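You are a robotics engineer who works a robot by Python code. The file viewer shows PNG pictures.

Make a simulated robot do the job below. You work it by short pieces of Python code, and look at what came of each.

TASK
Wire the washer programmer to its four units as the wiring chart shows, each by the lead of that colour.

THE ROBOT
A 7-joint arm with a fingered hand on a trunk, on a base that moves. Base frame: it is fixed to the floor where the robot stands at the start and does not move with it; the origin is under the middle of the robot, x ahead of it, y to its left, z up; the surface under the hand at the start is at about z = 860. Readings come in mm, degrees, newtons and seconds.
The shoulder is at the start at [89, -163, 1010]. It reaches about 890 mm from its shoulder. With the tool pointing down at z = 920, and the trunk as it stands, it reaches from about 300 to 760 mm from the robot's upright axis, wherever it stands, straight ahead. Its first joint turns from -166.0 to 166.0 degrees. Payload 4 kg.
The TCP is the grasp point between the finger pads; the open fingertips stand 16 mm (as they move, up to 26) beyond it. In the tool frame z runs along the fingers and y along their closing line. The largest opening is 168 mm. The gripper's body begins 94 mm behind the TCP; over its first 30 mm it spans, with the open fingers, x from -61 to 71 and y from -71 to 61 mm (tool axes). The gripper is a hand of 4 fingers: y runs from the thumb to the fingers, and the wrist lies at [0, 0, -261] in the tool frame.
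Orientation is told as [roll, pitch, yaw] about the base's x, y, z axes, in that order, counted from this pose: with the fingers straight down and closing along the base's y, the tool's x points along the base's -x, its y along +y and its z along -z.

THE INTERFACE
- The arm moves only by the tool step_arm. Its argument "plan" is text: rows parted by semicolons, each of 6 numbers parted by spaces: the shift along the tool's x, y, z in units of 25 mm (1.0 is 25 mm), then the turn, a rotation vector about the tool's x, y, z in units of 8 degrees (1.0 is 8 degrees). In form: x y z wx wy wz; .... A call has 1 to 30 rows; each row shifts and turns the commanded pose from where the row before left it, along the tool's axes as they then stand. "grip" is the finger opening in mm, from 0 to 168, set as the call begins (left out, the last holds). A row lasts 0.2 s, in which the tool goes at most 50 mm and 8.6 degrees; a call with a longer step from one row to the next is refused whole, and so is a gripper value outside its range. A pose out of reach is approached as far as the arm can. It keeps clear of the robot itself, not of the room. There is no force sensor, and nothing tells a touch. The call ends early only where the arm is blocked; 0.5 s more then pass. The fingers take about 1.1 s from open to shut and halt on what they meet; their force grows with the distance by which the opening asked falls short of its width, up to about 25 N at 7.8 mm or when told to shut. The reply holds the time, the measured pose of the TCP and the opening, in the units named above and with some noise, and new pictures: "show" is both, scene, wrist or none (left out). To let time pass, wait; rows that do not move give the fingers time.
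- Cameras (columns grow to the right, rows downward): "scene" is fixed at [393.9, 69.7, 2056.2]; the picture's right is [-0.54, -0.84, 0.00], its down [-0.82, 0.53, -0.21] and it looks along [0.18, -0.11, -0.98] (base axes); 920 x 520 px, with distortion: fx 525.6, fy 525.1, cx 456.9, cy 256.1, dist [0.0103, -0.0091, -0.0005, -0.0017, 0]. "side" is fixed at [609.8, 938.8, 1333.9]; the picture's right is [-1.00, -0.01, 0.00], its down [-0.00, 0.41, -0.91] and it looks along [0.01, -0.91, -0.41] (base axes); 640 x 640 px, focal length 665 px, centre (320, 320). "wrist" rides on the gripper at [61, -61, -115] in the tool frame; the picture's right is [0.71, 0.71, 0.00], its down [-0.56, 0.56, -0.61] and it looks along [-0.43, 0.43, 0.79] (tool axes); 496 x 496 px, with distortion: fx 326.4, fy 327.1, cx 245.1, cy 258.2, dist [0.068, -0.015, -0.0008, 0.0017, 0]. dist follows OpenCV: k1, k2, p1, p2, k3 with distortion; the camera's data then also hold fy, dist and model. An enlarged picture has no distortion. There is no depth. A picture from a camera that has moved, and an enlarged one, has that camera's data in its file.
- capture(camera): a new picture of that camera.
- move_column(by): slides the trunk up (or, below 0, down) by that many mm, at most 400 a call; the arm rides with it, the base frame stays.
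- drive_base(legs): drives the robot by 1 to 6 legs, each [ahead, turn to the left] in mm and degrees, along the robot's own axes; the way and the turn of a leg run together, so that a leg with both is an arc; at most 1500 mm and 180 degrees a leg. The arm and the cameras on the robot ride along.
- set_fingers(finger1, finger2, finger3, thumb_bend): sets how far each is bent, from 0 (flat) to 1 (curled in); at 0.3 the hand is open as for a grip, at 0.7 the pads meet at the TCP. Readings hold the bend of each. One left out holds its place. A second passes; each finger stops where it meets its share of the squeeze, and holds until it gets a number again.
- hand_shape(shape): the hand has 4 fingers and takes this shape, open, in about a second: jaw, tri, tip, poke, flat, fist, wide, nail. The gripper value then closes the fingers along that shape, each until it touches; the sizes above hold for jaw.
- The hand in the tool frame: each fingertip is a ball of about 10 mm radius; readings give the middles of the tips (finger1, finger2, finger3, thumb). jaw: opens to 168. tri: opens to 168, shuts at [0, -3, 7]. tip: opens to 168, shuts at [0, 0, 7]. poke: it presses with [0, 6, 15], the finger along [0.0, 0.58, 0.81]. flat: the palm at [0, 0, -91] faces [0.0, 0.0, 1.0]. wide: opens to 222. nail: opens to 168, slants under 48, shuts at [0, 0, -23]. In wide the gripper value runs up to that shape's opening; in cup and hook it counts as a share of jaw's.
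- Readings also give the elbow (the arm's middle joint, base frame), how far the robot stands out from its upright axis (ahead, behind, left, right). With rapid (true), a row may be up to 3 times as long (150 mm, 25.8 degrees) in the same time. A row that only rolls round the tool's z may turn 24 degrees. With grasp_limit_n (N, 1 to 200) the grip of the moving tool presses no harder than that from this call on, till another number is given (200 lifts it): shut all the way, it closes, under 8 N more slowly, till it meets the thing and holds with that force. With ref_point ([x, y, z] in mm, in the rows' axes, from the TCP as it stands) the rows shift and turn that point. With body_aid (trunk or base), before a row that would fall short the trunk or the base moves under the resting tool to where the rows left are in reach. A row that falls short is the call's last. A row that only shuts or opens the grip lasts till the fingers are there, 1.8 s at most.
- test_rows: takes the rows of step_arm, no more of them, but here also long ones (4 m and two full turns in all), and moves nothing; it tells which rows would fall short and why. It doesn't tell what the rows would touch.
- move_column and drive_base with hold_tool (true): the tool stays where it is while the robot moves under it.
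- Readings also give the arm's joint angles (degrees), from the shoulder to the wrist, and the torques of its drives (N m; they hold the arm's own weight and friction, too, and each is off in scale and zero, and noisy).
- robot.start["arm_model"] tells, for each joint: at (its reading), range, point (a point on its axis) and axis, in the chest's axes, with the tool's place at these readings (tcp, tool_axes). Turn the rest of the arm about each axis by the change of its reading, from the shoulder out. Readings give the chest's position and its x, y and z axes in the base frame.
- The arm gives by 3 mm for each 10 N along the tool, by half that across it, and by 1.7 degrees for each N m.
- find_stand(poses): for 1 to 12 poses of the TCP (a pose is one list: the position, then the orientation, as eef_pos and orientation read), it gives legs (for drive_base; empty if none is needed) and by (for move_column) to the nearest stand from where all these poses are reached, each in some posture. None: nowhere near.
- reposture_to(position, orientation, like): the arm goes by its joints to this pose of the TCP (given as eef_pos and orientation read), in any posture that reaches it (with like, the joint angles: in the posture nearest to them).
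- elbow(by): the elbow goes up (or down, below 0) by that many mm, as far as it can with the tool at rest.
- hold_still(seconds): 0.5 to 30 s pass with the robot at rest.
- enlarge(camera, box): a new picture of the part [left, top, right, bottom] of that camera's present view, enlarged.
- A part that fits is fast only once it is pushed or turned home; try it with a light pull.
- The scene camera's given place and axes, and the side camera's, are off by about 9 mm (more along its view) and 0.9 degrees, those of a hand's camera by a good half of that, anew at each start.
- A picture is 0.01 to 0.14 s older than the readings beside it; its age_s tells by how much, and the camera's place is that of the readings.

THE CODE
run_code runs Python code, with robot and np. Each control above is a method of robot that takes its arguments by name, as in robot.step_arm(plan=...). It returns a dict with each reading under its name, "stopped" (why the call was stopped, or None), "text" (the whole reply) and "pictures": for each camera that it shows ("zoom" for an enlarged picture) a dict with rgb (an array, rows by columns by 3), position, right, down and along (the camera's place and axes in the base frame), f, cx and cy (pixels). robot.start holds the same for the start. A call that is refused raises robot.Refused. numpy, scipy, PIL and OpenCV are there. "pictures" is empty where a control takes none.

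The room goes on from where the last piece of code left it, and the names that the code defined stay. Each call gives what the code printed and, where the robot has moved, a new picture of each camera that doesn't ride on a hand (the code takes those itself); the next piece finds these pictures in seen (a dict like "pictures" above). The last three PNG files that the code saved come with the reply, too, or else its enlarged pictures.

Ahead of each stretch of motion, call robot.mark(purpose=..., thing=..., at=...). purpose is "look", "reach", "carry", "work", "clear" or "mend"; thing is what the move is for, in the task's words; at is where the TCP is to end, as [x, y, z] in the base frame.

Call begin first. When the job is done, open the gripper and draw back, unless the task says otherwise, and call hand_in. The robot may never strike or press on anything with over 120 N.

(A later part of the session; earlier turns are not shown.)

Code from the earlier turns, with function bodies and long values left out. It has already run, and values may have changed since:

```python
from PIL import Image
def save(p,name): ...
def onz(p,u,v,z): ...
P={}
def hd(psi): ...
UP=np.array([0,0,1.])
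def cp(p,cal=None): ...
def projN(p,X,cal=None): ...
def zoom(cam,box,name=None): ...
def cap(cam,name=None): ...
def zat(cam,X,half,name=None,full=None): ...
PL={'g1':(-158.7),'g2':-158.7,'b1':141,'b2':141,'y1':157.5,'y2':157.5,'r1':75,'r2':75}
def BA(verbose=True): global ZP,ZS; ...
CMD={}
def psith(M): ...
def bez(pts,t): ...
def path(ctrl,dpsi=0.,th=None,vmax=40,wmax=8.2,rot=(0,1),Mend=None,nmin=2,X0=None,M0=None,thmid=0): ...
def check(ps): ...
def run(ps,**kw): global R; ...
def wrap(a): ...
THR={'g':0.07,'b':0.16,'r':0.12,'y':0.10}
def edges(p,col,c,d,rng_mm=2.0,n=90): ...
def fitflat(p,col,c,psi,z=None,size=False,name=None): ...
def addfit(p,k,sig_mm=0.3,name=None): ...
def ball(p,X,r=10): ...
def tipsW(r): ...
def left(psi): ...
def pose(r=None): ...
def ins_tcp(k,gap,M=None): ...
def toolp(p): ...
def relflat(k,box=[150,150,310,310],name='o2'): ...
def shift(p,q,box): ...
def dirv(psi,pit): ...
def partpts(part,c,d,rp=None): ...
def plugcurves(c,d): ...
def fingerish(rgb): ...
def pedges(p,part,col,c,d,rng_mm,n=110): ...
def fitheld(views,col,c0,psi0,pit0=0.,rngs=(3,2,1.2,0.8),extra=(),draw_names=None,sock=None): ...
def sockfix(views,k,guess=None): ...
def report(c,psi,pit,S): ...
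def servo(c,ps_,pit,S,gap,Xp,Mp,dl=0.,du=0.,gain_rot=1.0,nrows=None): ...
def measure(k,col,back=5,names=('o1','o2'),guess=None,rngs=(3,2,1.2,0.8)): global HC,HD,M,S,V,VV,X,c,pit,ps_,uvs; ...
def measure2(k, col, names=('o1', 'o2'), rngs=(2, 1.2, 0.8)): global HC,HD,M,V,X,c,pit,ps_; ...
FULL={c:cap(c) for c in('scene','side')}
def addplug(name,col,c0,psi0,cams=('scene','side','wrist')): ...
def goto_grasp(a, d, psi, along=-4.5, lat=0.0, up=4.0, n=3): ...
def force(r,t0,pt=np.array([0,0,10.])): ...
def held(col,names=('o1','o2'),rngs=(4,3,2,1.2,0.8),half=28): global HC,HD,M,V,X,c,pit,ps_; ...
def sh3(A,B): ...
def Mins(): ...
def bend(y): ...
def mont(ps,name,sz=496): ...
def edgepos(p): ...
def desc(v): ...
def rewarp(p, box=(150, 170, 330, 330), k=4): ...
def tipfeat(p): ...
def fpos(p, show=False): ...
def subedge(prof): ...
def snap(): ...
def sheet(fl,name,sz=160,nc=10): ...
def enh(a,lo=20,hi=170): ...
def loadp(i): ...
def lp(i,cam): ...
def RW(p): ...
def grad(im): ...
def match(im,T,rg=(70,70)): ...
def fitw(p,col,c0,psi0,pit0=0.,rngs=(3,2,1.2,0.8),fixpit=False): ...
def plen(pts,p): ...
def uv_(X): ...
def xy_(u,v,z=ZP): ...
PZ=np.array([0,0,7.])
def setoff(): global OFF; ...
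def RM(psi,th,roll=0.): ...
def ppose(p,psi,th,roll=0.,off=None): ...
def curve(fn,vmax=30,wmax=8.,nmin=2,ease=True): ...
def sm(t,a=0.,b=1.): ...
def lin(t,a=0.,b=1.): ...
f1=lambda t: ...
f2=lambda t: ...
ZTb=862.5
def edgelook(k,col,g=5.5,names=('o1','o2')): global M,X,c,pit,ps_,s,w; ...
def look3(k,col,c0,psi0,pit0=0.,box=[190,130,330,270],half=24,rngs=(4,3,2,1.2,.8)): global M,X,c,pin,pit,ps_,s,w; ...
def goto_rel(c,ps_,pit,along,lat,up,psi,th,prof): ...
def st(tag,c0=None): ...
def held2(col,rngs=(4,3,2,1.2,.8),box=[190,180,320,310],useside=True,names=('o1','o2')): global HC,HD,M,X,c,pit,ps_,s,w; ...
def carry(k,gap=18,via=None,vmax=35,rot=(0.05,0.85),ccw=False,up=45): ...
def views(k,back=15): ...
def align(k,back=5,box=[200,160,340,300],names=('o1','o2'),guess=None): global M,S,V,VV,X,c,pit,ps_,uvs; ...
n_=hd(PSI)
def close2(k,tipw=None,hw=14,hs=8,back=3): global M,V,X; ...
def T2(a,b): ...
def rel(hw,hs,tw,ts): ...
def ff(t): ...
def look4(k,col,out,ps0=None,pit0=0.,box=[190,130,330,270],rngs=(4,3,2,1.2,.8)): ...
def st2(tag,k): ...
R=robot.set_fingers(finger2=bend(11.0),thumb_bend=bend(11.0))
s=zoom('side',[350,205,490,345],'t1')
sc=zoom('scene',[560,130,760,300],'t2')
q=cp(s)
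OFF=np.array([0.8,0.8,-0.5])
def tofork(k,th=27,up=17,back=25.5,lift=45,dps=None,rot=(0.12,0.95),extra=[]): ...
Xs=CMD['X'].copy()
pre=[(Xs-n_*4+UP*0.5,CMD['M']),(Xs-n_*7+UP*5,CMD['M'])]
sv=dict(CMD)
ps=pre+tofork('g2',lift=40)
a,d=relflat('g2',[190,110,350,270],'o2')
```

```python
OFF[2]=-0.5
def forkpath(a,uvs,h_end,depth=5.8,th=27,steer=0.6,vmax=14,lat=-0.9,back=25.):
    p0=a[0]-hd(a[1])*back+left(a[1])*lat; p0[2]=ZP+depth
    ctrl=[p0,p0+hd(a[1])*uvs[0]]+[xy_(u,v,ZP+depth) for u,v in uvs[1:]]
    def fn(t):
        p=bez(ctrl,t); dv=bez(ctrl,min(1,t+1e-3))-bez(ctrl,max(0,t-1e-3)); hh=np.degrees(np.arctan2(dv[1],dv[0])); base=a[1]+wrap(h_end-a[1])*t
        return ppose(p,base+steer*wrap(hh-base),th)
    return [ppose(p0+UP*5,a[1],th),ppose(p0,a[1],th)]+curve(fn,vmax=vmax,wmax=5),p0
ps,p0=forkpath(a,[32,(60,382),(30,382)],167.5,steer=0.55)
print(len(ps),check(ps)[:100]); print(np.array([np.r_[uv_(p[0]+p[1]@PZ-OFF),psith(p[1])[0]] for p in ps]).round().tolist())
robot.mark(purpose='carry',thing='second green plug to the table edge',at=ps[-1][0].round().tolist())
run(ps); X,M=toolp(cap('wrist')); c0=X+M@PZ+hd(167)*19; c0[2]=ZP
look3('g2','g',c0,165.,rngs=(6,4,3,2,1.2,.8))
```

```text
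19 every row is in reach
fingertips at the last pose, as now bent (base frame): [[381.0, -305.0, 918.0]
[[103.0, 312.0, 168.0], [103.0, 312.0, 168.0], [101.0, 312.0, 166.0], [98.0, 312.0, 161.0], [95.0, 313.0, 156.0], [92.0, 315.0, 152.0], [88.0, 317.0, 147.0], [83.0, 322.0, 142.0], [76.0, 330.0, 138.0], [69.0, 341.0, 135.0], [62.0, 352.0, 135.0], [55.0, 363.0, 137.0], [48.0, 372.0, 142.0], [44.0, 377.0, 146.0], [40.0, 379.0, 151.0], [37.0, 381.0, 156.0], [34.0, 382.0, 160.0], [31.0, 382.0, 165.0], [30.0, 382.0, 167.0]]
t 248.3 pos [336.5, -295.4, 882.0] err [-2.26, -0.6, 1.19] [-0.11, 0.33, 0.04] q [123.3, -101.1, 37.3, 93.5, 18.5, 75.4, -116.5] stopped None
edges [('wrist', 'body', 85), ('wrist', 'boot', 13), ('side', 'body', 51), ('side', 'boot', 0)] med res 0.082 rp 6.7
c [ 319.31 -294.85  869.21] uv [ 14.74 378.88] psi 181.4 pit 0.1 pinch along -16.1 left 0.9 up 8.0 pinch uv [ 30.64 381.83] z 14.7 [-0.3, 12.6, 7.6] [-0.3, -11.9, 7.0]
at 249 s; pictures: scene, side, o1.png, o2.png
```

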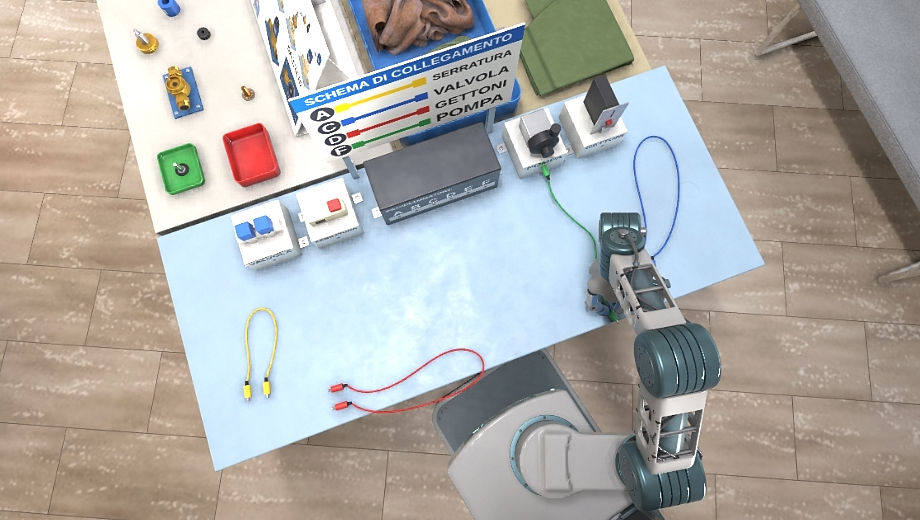

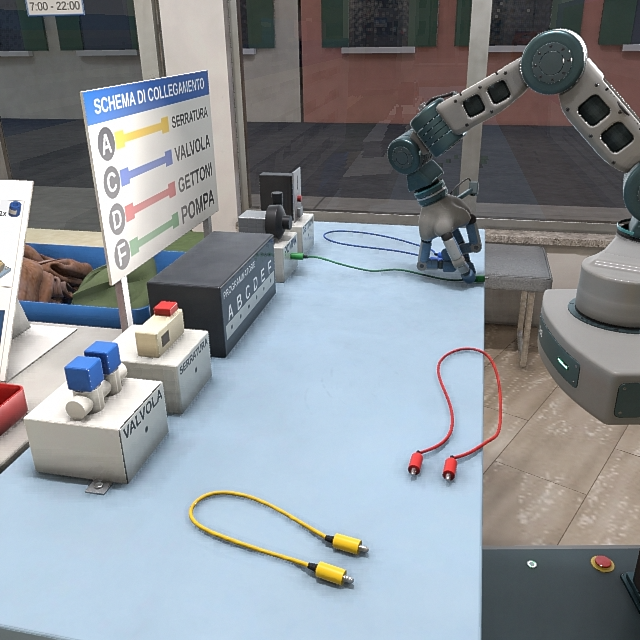

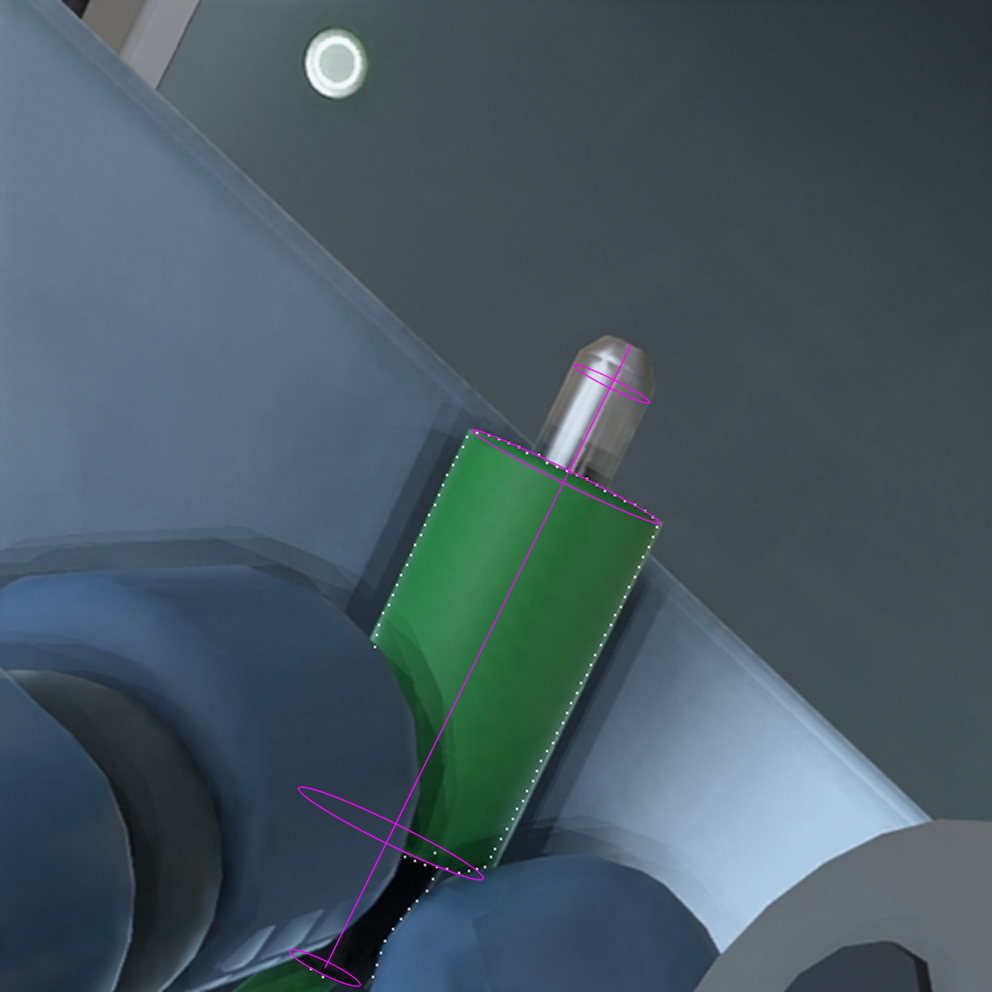

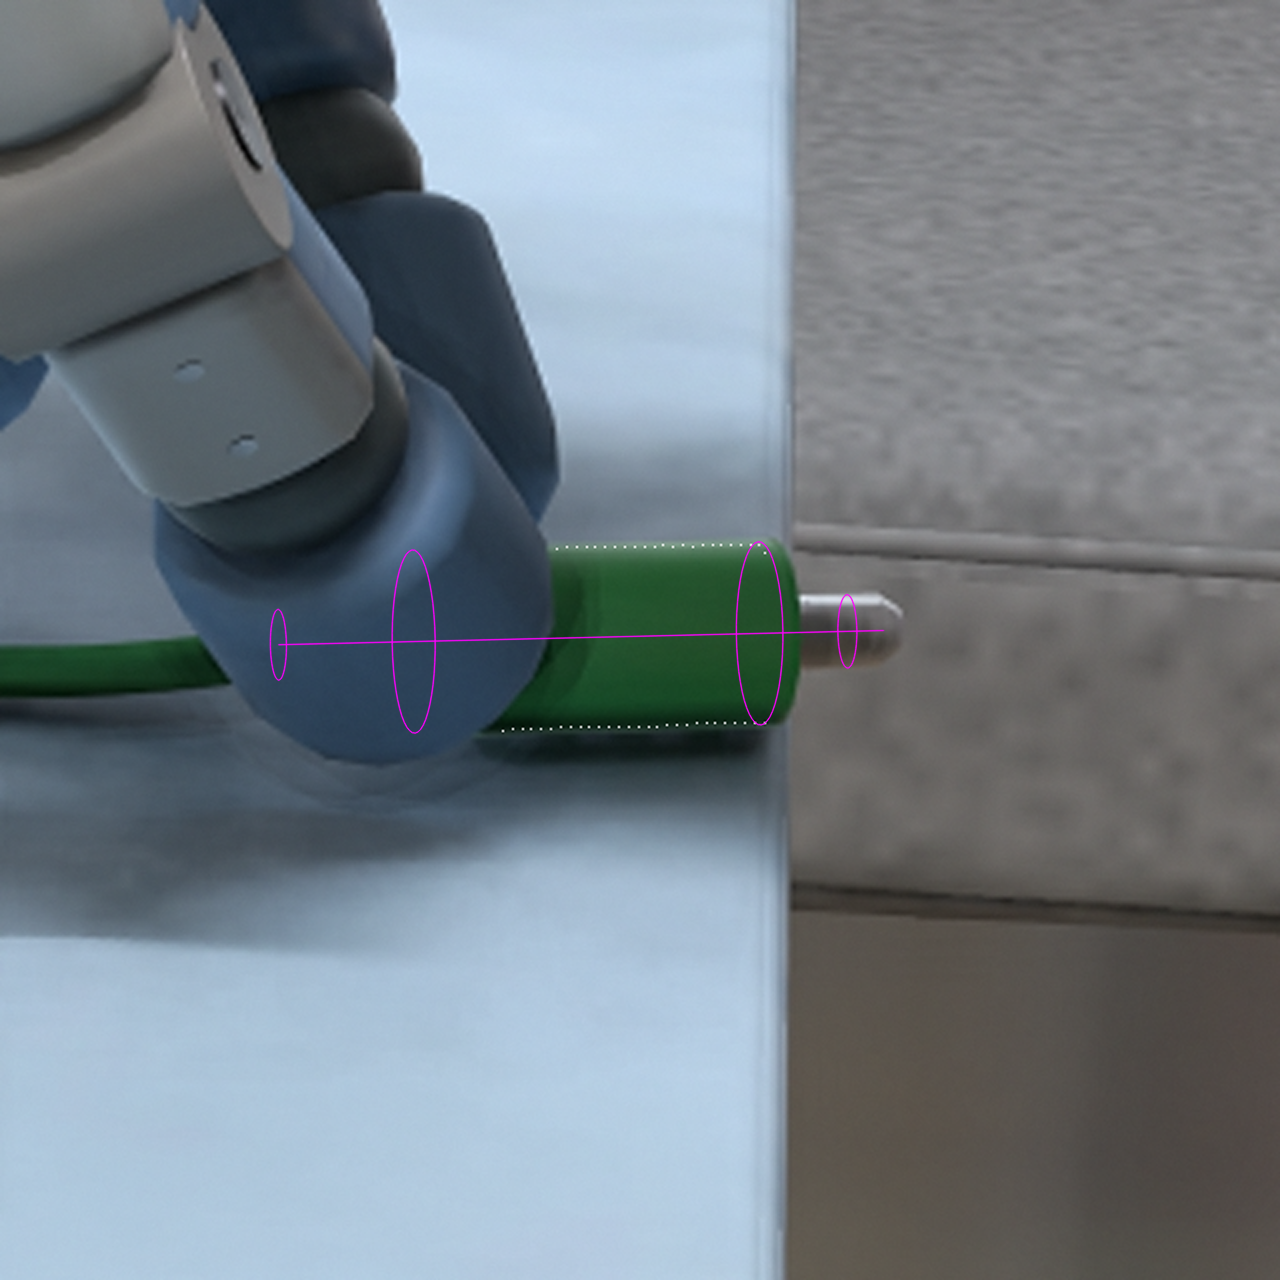

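```python
import inspect
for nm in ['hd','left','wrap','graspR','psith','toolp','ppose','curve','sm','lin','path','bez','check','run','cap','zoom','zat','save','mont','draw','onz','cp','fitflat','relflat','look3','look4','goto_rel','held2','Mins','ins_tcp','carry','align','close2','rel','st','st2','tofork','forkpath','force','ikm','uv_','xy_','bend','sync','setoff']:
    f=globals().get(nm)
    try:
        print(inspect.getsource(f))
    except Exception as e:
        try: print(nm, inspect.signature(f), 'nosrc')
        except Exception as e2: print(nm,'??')
```

```text
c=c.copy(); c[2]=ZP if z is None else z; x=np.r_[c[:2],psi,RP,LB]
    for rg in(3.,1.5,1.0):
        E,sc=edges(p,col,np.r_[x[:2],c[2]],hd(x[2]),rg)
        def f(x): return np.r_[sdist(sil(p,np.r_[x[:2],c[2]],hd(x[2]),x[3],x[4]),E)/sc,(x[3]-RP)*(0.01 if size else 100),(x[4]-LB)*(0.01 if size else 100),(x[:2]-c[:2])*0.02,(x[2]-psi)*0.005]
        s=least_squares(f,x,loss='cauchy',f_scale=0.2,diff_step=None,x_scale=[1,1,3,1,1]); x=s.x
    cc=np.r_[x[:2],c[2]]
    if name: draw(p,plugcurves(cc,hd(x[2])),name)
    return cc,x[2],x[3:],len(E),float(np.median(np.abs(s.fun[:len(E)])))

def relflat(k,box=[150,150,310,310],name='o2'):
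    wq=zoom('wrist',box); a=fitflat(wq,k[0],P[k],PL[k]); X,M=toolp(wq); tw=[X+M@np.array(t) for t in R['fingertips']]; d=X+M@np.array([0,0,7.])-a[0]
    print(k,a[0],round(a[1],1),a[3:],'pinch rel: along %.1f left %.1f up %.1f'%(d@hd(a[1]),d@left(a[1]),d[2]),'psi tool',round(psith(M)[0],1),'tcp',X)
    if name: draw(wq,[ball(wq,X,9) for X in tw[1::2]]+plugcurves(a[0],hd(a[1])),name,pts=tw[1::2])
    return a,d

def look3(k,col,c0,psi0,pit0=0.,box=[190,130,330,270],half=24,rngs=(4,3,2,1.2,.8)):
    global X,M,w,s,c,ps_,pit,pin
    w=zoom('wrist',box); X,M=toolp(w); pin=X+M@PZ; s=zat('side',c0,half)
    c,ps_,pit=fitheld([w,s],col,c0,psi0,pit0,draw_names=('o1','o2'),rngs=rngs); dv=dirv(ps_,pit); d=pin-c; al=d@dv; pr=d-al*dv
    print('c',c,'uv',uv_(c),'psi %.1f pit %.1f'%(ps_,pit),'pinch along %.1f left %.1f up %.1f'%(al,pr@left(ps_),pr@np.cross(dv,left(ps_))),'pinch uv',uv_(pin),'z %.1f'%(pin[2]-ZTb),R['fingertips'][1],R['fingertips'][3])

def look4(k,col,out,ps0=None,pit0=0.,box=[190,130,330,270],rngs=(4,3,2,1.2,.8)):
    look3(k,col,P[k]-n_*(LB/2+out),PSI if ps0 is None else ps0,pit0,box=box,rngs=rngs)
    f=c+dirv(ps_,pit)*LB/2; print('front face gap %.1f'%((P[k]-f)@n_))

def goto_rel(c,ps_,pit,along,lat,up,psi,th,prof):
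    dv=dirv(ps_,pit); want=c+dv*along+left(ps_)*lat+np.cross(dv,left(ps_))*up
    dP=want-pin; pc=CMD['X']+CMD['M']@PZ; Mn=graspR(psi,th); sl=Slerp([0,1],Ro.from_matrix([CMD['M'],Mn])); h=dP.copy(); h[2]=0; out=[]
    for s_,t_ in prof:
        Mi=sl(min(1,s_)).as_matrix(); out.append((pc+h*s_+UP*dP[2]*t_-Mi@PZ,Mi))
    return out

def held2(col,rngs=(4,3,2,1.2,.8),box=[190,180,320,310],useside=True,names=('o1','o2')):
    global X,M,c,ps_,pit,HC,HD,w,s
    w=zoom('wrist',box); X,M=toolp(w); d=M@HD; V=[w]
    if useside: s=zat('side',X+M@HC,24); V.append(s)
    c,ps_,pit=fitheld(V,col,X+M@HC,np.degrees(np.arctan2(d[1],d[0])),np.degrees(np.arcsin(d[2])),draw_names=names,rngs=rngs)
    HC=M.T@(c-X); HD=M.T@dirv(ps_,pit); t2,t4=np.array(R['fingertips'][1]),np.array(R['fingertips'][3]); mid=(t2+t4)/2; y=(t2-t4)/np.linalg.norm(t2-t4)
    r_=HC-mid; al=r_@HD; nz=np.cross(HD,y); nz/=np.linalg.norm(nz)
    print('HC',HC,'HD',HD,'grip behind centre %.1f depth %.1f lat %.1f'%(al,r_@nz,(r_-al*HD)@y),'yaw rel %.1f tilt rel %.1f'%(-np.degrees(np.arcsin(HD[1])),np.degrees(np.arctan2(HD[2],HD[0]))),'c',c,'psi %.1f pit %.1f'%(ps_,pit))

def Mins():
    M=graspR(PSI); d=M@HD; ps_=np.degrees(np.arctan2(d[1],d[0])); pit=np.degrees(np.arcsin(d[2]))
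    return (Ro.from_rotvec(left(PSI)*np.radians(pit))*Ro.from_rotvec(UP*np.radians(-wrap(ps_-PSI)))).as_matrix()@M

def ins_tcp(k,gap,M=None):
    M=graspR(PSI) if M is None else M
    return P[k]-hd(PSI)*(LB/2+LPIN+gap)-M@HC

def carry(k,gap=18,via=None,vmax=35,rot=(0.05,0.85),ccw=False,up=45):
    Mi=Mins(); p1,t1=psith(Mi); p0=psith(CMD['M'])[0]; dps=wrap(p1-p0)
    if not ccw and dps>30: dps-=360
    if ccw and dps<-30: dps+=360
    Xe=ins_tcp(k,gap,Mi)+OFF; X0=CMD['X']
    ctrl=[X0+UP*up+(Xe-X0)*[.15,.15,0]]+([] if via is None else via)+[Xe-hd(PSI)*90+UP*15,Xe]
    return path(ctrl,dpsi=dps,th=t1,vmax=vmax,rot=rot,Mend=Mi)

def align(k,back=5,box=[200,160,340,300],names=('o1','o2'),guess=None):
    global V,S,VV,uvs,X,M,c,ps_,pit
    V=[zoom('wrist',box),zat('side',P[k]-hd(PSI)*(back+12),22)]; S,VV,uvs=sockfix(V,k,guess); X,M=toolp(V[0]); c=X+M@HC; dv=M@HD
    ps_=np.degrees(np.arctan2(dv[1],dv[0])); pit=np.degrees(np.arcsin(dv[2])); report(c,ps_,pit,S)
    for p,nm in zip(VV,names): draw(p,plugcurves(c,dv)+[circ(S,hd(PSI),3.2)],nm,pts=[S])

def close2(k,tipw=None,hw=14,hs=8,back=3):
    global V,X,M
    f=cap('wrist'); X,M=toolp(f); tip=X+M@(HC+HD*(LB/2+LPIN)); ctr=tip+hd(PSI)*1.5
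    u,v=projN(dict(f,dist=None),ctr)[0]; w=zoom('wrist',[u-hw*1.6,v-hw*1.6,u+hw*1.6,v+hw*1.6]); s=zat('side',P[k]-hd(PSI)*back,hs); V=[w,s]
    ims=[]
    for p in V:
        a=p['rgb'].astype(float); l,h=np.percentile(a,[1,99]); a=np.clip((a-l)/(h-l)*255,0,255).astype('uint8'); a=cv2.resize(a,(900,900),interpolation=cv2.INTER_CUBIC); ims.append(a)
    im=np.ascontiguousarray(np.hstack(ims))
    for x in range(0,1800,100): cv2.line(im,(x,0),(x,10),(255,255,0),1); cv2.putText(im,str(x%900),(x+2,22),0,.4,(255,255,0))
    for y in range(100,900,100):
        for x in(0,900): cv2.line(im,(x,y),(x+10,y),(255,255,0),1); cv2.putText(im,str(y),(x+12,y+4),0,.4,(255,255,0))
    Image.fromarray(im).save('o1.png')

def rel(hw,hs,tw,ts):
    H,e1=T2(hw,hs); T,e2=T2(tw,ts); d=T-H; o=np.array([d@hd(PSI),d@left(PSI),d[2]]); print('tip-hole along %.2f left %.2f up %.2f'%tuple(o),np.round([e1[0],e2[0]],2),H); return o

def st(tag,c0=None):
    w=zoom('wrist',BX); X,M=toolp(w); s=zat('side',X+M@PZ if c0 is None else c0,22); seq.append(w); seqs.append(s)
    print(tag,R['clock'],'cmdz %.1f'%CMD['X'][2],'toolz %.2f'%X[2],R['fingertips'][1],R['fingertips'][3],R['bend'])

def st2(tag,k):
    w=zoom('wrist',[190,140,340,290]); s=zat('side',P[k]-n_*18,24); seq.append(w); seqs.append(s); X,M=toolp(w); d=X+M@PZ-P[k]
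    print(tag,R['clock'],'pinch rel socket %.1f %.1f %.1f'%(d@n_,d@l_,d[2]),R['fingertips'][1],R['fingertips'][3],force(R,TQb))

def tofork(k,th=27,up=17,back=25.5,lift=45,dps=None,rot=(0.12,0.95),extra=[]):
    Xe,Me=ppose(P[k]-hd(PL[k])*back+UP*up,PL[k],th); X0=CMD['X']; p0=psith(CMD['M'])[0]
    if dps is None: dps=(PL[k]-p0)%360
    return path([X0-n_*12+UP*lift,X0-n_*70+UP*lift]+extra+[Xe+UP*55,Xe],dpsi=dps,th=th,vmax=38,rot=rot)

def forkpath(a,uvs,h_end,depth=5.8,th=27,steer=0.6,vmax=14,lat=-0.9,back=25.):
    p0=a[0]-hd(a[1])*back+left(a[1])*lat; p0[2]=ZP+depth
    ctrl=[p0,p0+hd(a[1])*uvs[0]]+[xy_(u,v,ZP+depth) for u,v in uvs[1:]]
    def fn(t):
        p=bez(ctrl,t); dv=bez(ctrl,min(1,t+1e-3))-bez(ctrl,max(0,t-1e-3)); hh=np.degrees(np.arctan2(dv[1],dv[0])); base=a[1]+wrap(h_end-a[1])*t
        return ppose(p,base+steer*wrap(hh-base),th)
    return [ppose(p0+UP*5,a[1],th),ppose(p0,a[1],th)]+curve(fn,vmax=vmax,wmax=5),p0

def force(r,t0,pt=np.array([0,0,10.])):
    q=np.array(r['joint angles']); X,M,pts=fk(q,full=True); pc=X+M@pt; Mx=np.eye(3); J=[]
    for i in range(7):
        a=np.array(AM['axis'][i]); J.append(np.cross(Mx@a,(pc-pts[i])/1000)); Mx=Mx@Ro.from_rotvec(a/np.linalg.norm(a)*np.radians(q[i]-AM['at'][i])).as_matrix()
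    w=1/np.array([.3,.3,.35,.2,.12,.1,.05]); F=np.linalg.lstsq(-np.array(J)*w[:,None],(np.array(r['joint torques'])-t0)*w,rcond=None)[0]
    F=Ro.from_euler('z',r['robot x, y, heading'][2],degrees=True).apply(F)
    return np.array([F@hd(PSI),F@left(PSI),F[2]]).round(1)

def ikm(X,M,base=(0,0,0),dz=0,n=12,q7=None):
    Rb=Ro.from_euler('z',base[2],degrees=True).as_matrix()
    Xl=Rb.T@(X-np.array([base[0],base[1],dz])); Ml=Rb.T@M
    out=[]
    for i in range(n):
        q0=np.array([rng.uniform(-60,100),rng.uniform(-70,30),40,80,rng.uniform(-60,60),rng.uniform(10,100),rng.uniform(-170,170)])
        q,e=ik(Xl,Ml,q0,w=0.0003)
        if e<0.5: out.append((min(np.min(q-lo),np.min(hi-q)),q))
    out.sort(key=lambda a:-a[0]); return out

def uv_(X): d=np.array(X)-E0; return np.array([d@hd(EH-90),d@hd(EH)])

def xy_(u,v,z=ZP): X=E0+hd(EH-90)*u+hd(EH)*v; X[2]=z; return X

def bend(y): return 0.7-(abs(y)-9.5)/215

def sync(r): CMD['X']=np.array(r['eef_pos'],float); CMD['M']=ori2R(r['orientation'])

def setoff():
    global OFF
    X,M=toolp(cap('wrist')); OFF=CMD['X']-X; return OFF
at 249 s; pictures: none, as the robot has not moved
```

```python
a,d=relflat('g2',[190,110,350,270],name='o1'); print(uv_(a[0]))
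s=zat('side',a[0],40); save(s,'o2') 
sc=cap('scene'); Image.fromarray(sc['rgb']).save('o3.png')
print({k:v for k,v in R.items() if k not in('text','pictures')})
```

```text
g2 [ 366.3  -372.5   869.27] 166.5 (0, nan) pinch rel: along 48.0 left -67.8 up 7.9 psi tool 167.5 tcp [ 338.6  -296.07  883.43]
[ 77.37 313.19]
Traceback (most recent call last):
  File "code183", line 2, in <module>
    s=zat('side',a[0],40); save(s,'o2')
                           ~~~~^^^^^^^^
  File "code1", line 7, in save
    def save(p,name): Image.fromarray(np.asarray(p['rgb']).astype('uint8')).save(name)
                      ~~~~~~~~~~~~~~~~~~~~~~~~~~~~~~~~~~~~~~~~~~~~~~~~~~~~~~~~~~^^^^^^
ValueError: unknown file extension:
at 249 s; pictures: o1.png
```

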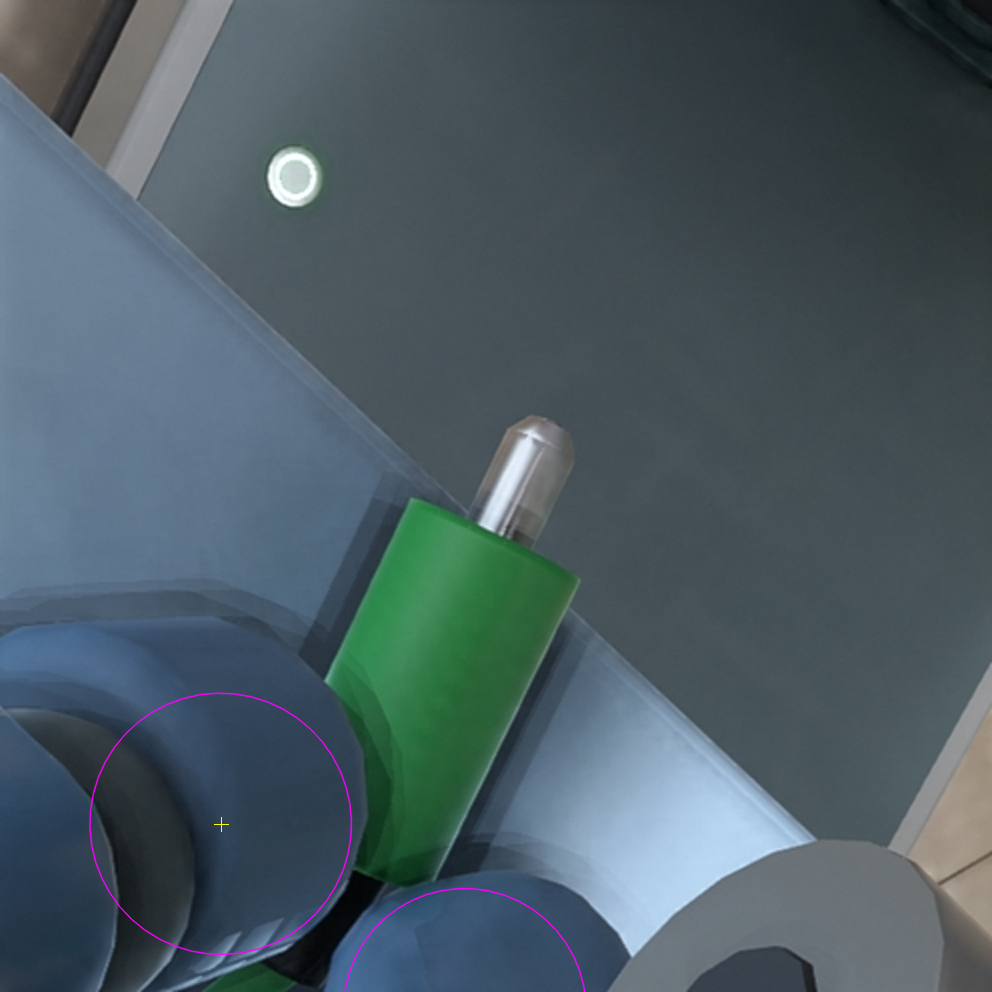

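```python
P['g2']=np.array([319.3,-294.9,ZP]); PL['g2']=181.
a,d=relflat('g2',[190,110,350,270],name='o1'); print(uv_(a[0]))
s=zat('side',a[0],40); save(s,'o2.png') 
sc=zoom('scene',[380,130,780,356]); save(sc,'o3.png')
print({k:v for k,v in R.items() if k not in('text','pictures')})
print(P['g2'],projN(FULL['scene'],P['g2']),projN(FULL['scene'],P['POM']))
```

```text
g2 [ 319.33 -294.92  869.27] 181.3 (69, 0.0414010258770764) pinch rel: along -16.1 left 0.8 up 7.9 psi tool 167.5 tcp [ 338.6  -296.07  883.43]
[ 14.78 378.82]
{'stopped': None, 'clock': 248.3, 'eef_pos': [336.5, -295.4, 882.0], 'orientation': [-0.2, 27.3, -12.6], 'finger_gap': 50.0, 'shape': 'fingers', 'bend': [1.0, 0.69, 0.72, 0.69], 'fingertips': [[-24.2, 0.0, -52.8], [-0.3, 12.6, 7.6], [-20.4, 0.8, -25.2], [-0.3, -11.9, 7.0]], 'joint angles': [123.3, -101.1, 37.3, 93.5, 18.5, 75.4, -116.5], 'joint torques': [0.33, 0.39, -12.93, -3.93, 0.46, 0.87, 0.09], 'elbow': [242.6, -208.3, 1270.5], "joints allow a turn about the tool's z of": [50.0, -60.0], 'trunk travel left (down, up)': [-574.0, 16.0], 'robot x, y, heading': [99.7, 1.3, 0.0], 'stands out': [416.0, 255.0, 267.0, 380.0], 'chest position': [100.2, 0.0, 1085.2], 'chest axes': [[1.0, 0.0014, 0.0001], [-0.0014, 1.0, 0.0001], [-0.0001, -0.0001, 1.0]]}
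[ 319.3  -294.9   869.27] [[612.57 314.8 ]] [[542.85 166.3 ]]
at 249 s; pictures: o1.png, o2.png, o3.png
```

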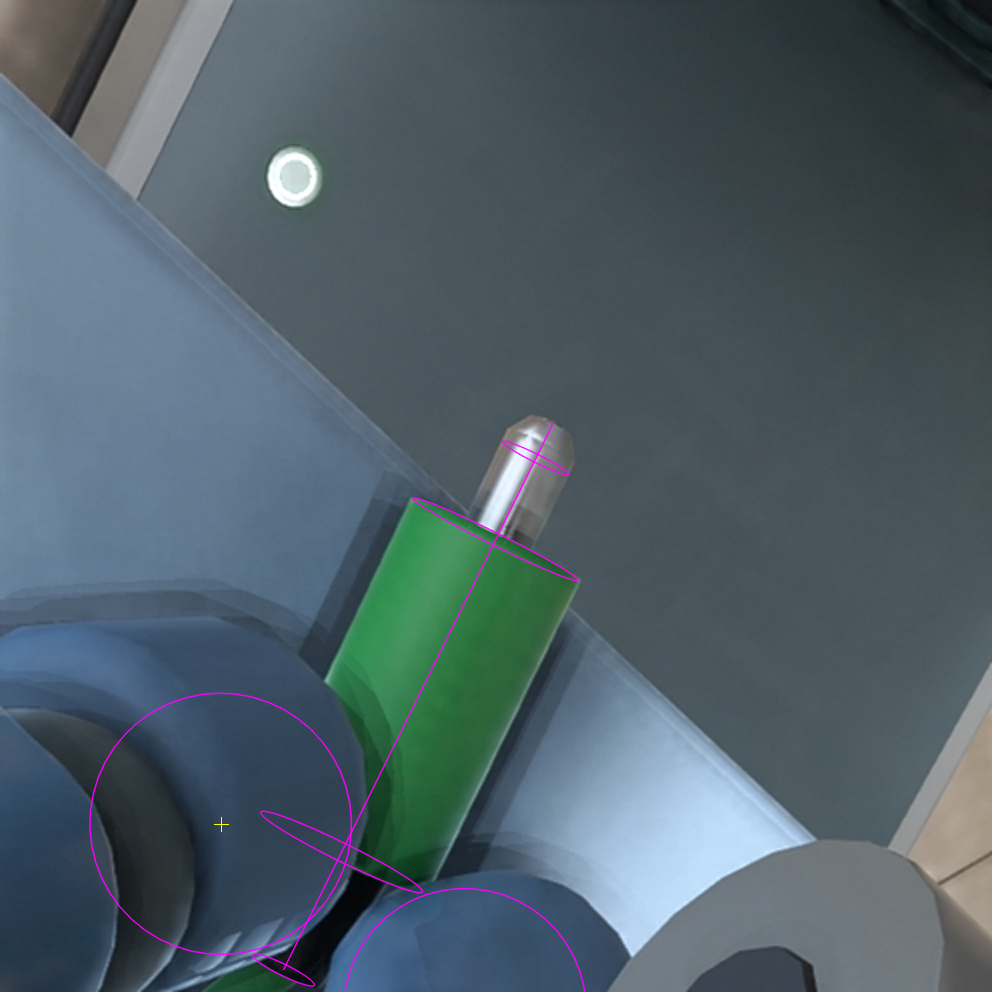

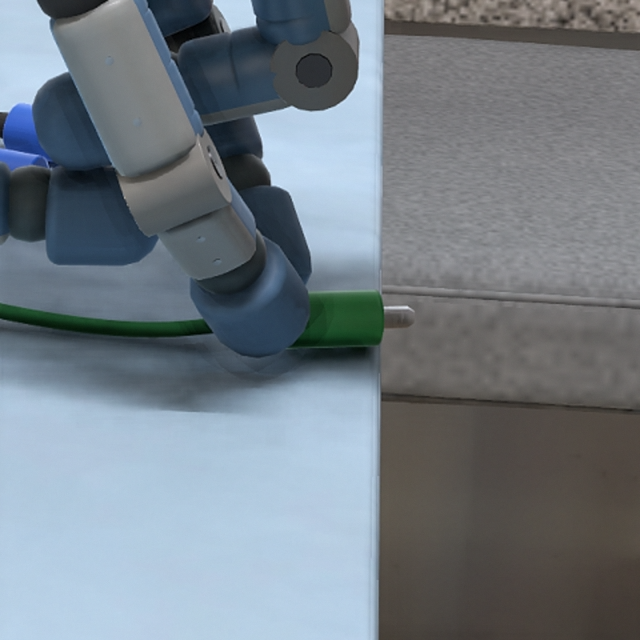

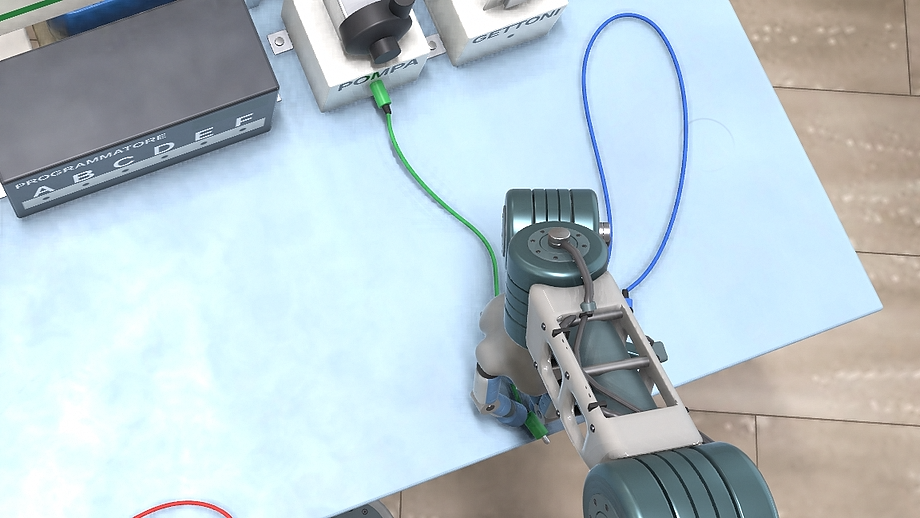

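```python
pc=CMD['X']+CMD['M']@PZ-OFF; print(uv_(pc),pc[2]-ZTb)
pe=xy_(uv_(pc)[0]-20,uv_(pc)[1]+0.0,pc[2]-2.0)
robot.mark(purpose='carry',thing='green lead, second plug',at=[float(x) for x in ppose(pe,168,27)[0]])
def fn(t): 
    p=pc+(pe-pc)*t; p[2]=pc[2]-2*sm(t,0,.4); return ppose(p,167.5+1*t,27)
run(curve(fn,vmax=6))
look3('g2','green' if 0 else 'g',xy_(-5,377),178,-3,box=[190,110,350,270]) if 0 else None
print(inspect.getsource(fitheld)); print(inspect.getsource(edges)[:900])
```

```text
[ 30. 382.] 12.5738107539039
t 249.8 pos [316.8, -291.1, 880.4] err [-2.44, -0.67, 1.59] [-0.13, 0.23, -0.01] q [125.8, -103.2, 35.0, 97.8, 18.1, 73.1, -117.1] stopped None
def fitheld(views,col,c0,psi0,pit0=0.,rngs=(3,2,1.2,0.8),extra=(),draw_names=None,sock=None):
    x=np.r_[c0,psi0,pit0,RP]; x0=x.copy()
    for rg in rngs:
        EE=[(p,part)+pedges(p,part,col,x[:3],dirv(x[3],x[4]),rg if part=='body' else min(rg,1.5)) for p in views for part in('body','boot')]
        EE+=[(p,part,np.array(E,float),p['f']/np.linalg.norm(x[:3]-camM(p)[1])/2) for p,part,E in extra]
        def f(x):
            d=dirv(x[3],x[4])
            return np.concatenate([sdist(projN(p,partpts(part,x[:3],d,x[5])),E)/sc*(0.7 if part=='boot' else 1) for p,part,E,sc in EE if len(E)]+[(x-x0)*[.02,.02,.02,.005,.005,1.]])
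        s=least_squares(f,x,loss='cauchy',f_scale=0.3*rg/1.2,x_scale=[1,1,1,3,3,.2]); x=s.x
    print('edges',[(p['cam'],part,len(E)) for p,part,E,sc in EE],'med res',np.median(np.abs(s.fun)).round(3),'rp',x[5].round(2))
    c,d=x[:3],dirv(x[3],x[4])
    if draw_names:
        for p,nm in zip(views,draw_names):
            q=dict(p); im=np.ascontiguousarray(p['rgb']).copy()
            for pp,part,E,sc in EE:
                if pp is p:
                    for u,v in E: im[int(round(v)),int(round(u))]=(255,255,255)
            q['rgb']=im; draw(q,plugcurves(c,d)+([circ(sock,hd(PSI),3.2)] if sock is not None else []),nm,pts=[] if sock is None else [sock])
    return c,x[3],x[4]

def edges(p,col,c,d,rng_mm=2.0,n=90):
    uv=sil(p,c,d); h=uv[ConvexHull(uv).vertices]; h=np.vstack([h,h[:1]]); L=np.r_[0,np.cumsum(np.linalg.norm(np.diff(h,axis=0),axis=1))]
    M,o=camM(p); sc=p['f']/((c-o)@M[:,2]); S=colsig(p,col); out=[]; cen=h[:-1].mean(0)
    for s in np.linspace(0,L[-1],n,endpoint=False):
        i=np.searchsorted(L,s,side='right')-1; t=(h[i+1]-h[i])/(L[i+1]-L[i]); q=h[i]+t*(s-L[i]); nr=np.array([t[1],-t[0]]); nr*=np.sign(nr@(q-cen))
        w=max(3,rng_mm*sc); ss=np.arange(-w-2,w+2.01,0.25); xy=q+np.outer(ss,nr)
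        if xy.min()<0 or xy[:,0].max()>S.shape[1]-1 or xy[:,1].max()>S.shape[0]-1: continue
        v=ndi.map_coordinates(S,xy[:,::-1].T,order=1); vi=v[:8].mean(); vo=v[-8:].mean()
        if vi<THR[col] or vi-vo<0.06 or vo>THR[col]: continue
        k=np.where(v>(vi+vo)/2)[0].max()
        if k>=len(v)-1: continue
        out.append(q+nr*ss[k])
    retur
at 250 s; pictures: scene, side
```

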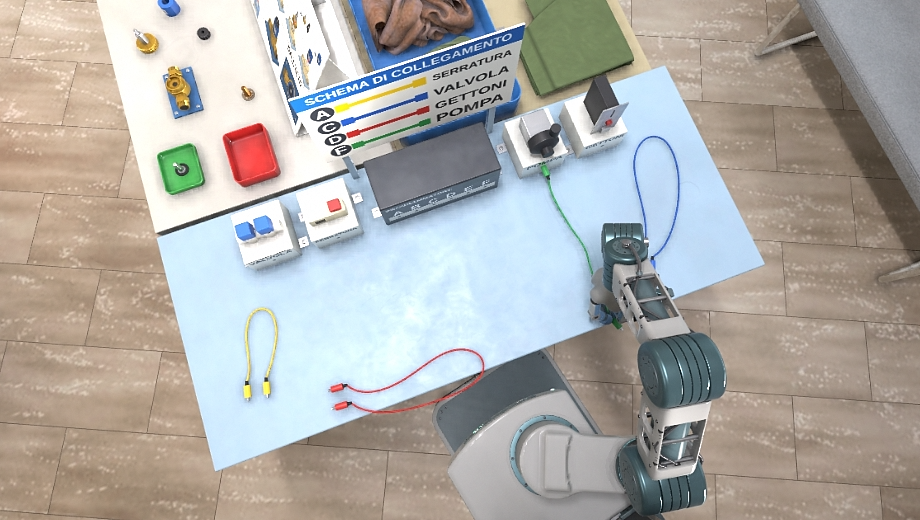

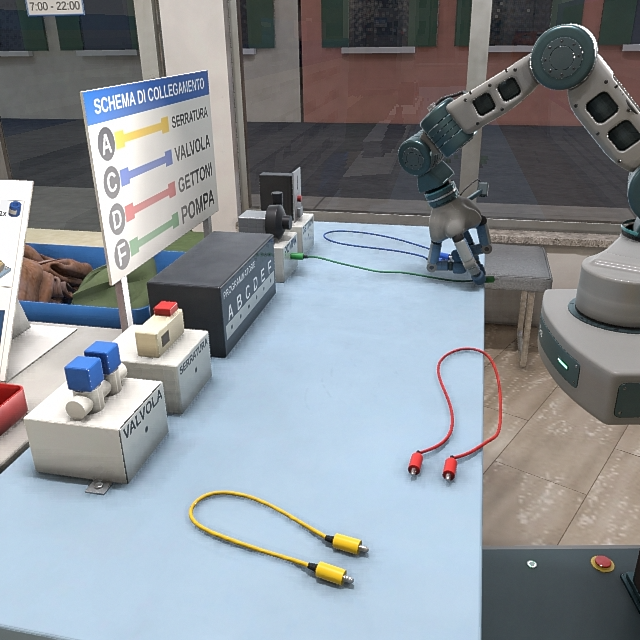

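```python
print(THR)
look3('g2','g',xy_(-4,376),180,-2,box=[190,110,350,270])
sc=zoom('scene',[480,140,760,350]); save(sc,'o3.png')
```

```text
{'g': 0.07, 'b': 0.16, 'r': 0.12, 'y': 0.1}
edges [('wrist', 'body', 83), ('wrist', 'boot', 12), ('side', 'body', 64), ('side', 'boot', 0)] med res 0.114 rp 6.64
c [ 300.72 -291.05  869.05] uv [ -4.23 378.58] psi 186.5 pit 0.9 pinch along -15.2 left 1.1 up 7.1 pinch uv [ 10.64 382.54] z 13.4 [-0.3, 12.6, 7.6] [-0.3, -11.9, 7.0]
at 250 s; pictures: o1.png, o2.png, o3.png
```

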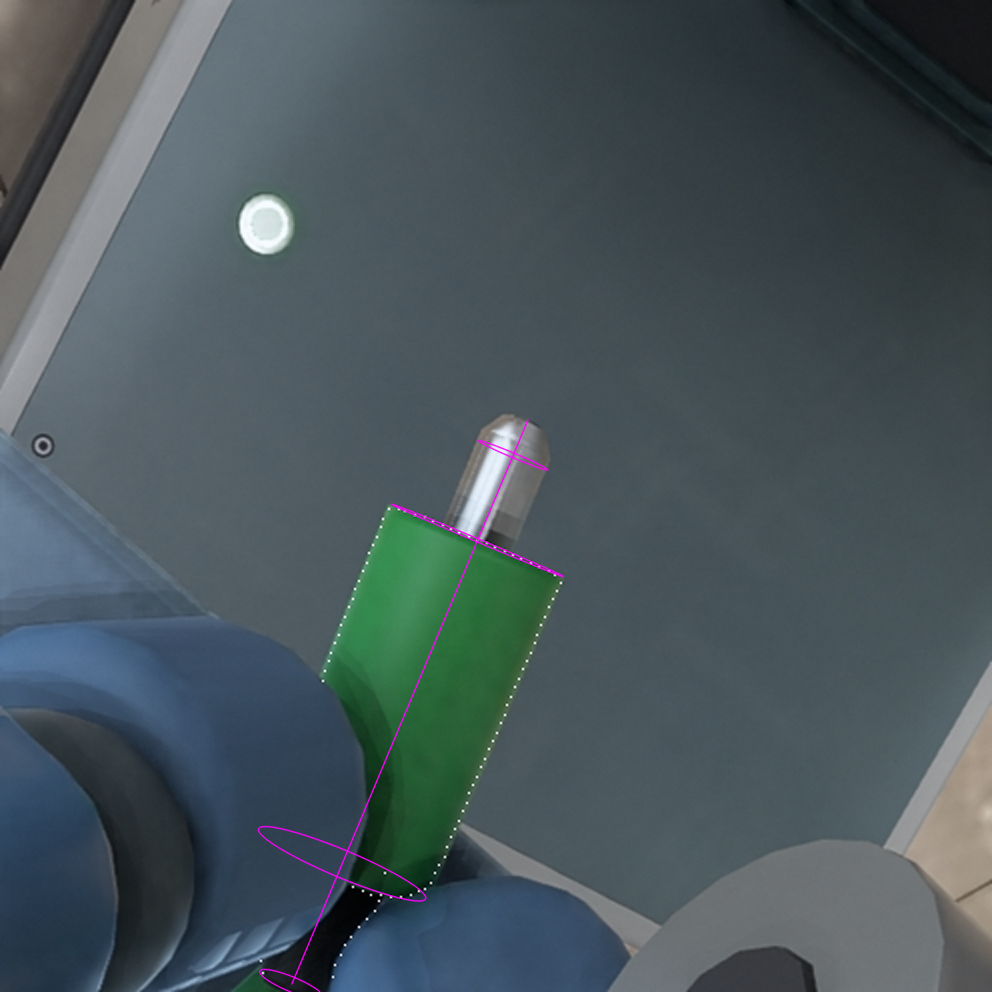

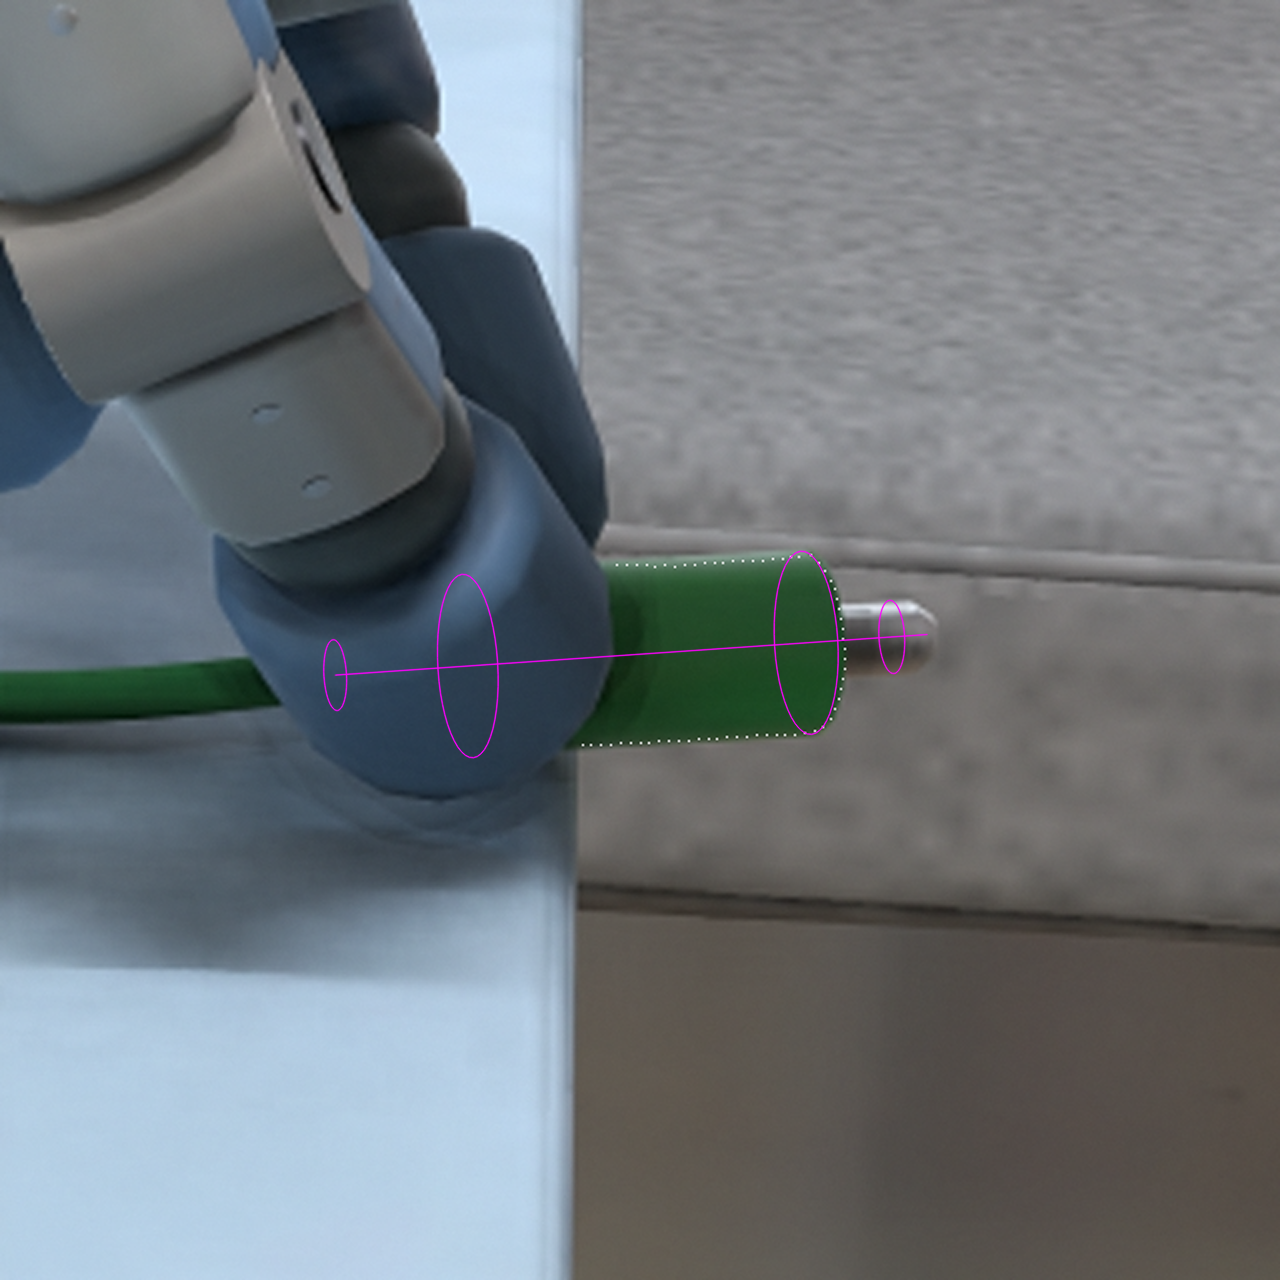

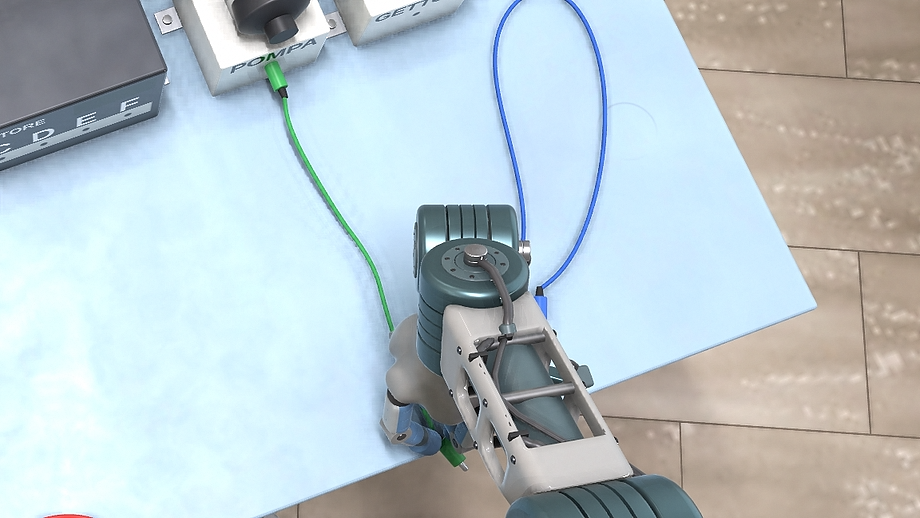

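```python
pc=CMD['X']+CMD['M']@PZ-OFF; print(uv_(pc),pc[2]-ZTb)
pe=xy_(uv_(pc)[0]-5,uv_(pc)[1]+11.0,pc[2]-0.5)
def fn(t): return ppose(pc+(pe-pc)*t,168.5+1*t,27)
run(curve(fn,vmax=4))
look3('g2','g',xy_(-9,387),180,-2,box=[190,110,350,270])
sc=zoom('scene',[480,140,760,350]); save(sc,'o3.png')
```

```text
[ 10. 382.] 10.573417157571953
t 251.1 pos [316.3, -279.2, 880.2] err [-0.44, -0.64, 1.89] [-0.29, 0.36, -0.12] q [126.4, -105.2, 34.0, 99.7, 17.1, 72.3, -115.6] stopped None
edges [('wrist', 'body', 83), ('wrist', 'boot', 13), ('side', 'body', 44), ('side', 'boot', 0)] med res 0.096 rp 6.57
c [ 298.39 -281.01  868.54] uv [ -8.66 387.88] psi 187.3 pit 0.9 pinch along -15.4 left 0.7 up 5.7 pinch uv [  6.17 392.49] z 11.5 [-0.3, 12.6, 7.6] [-0.3, -11.9, 7.0]
at 251 s; pictures: scene, side, o1.png, o2.png, o3.png
```

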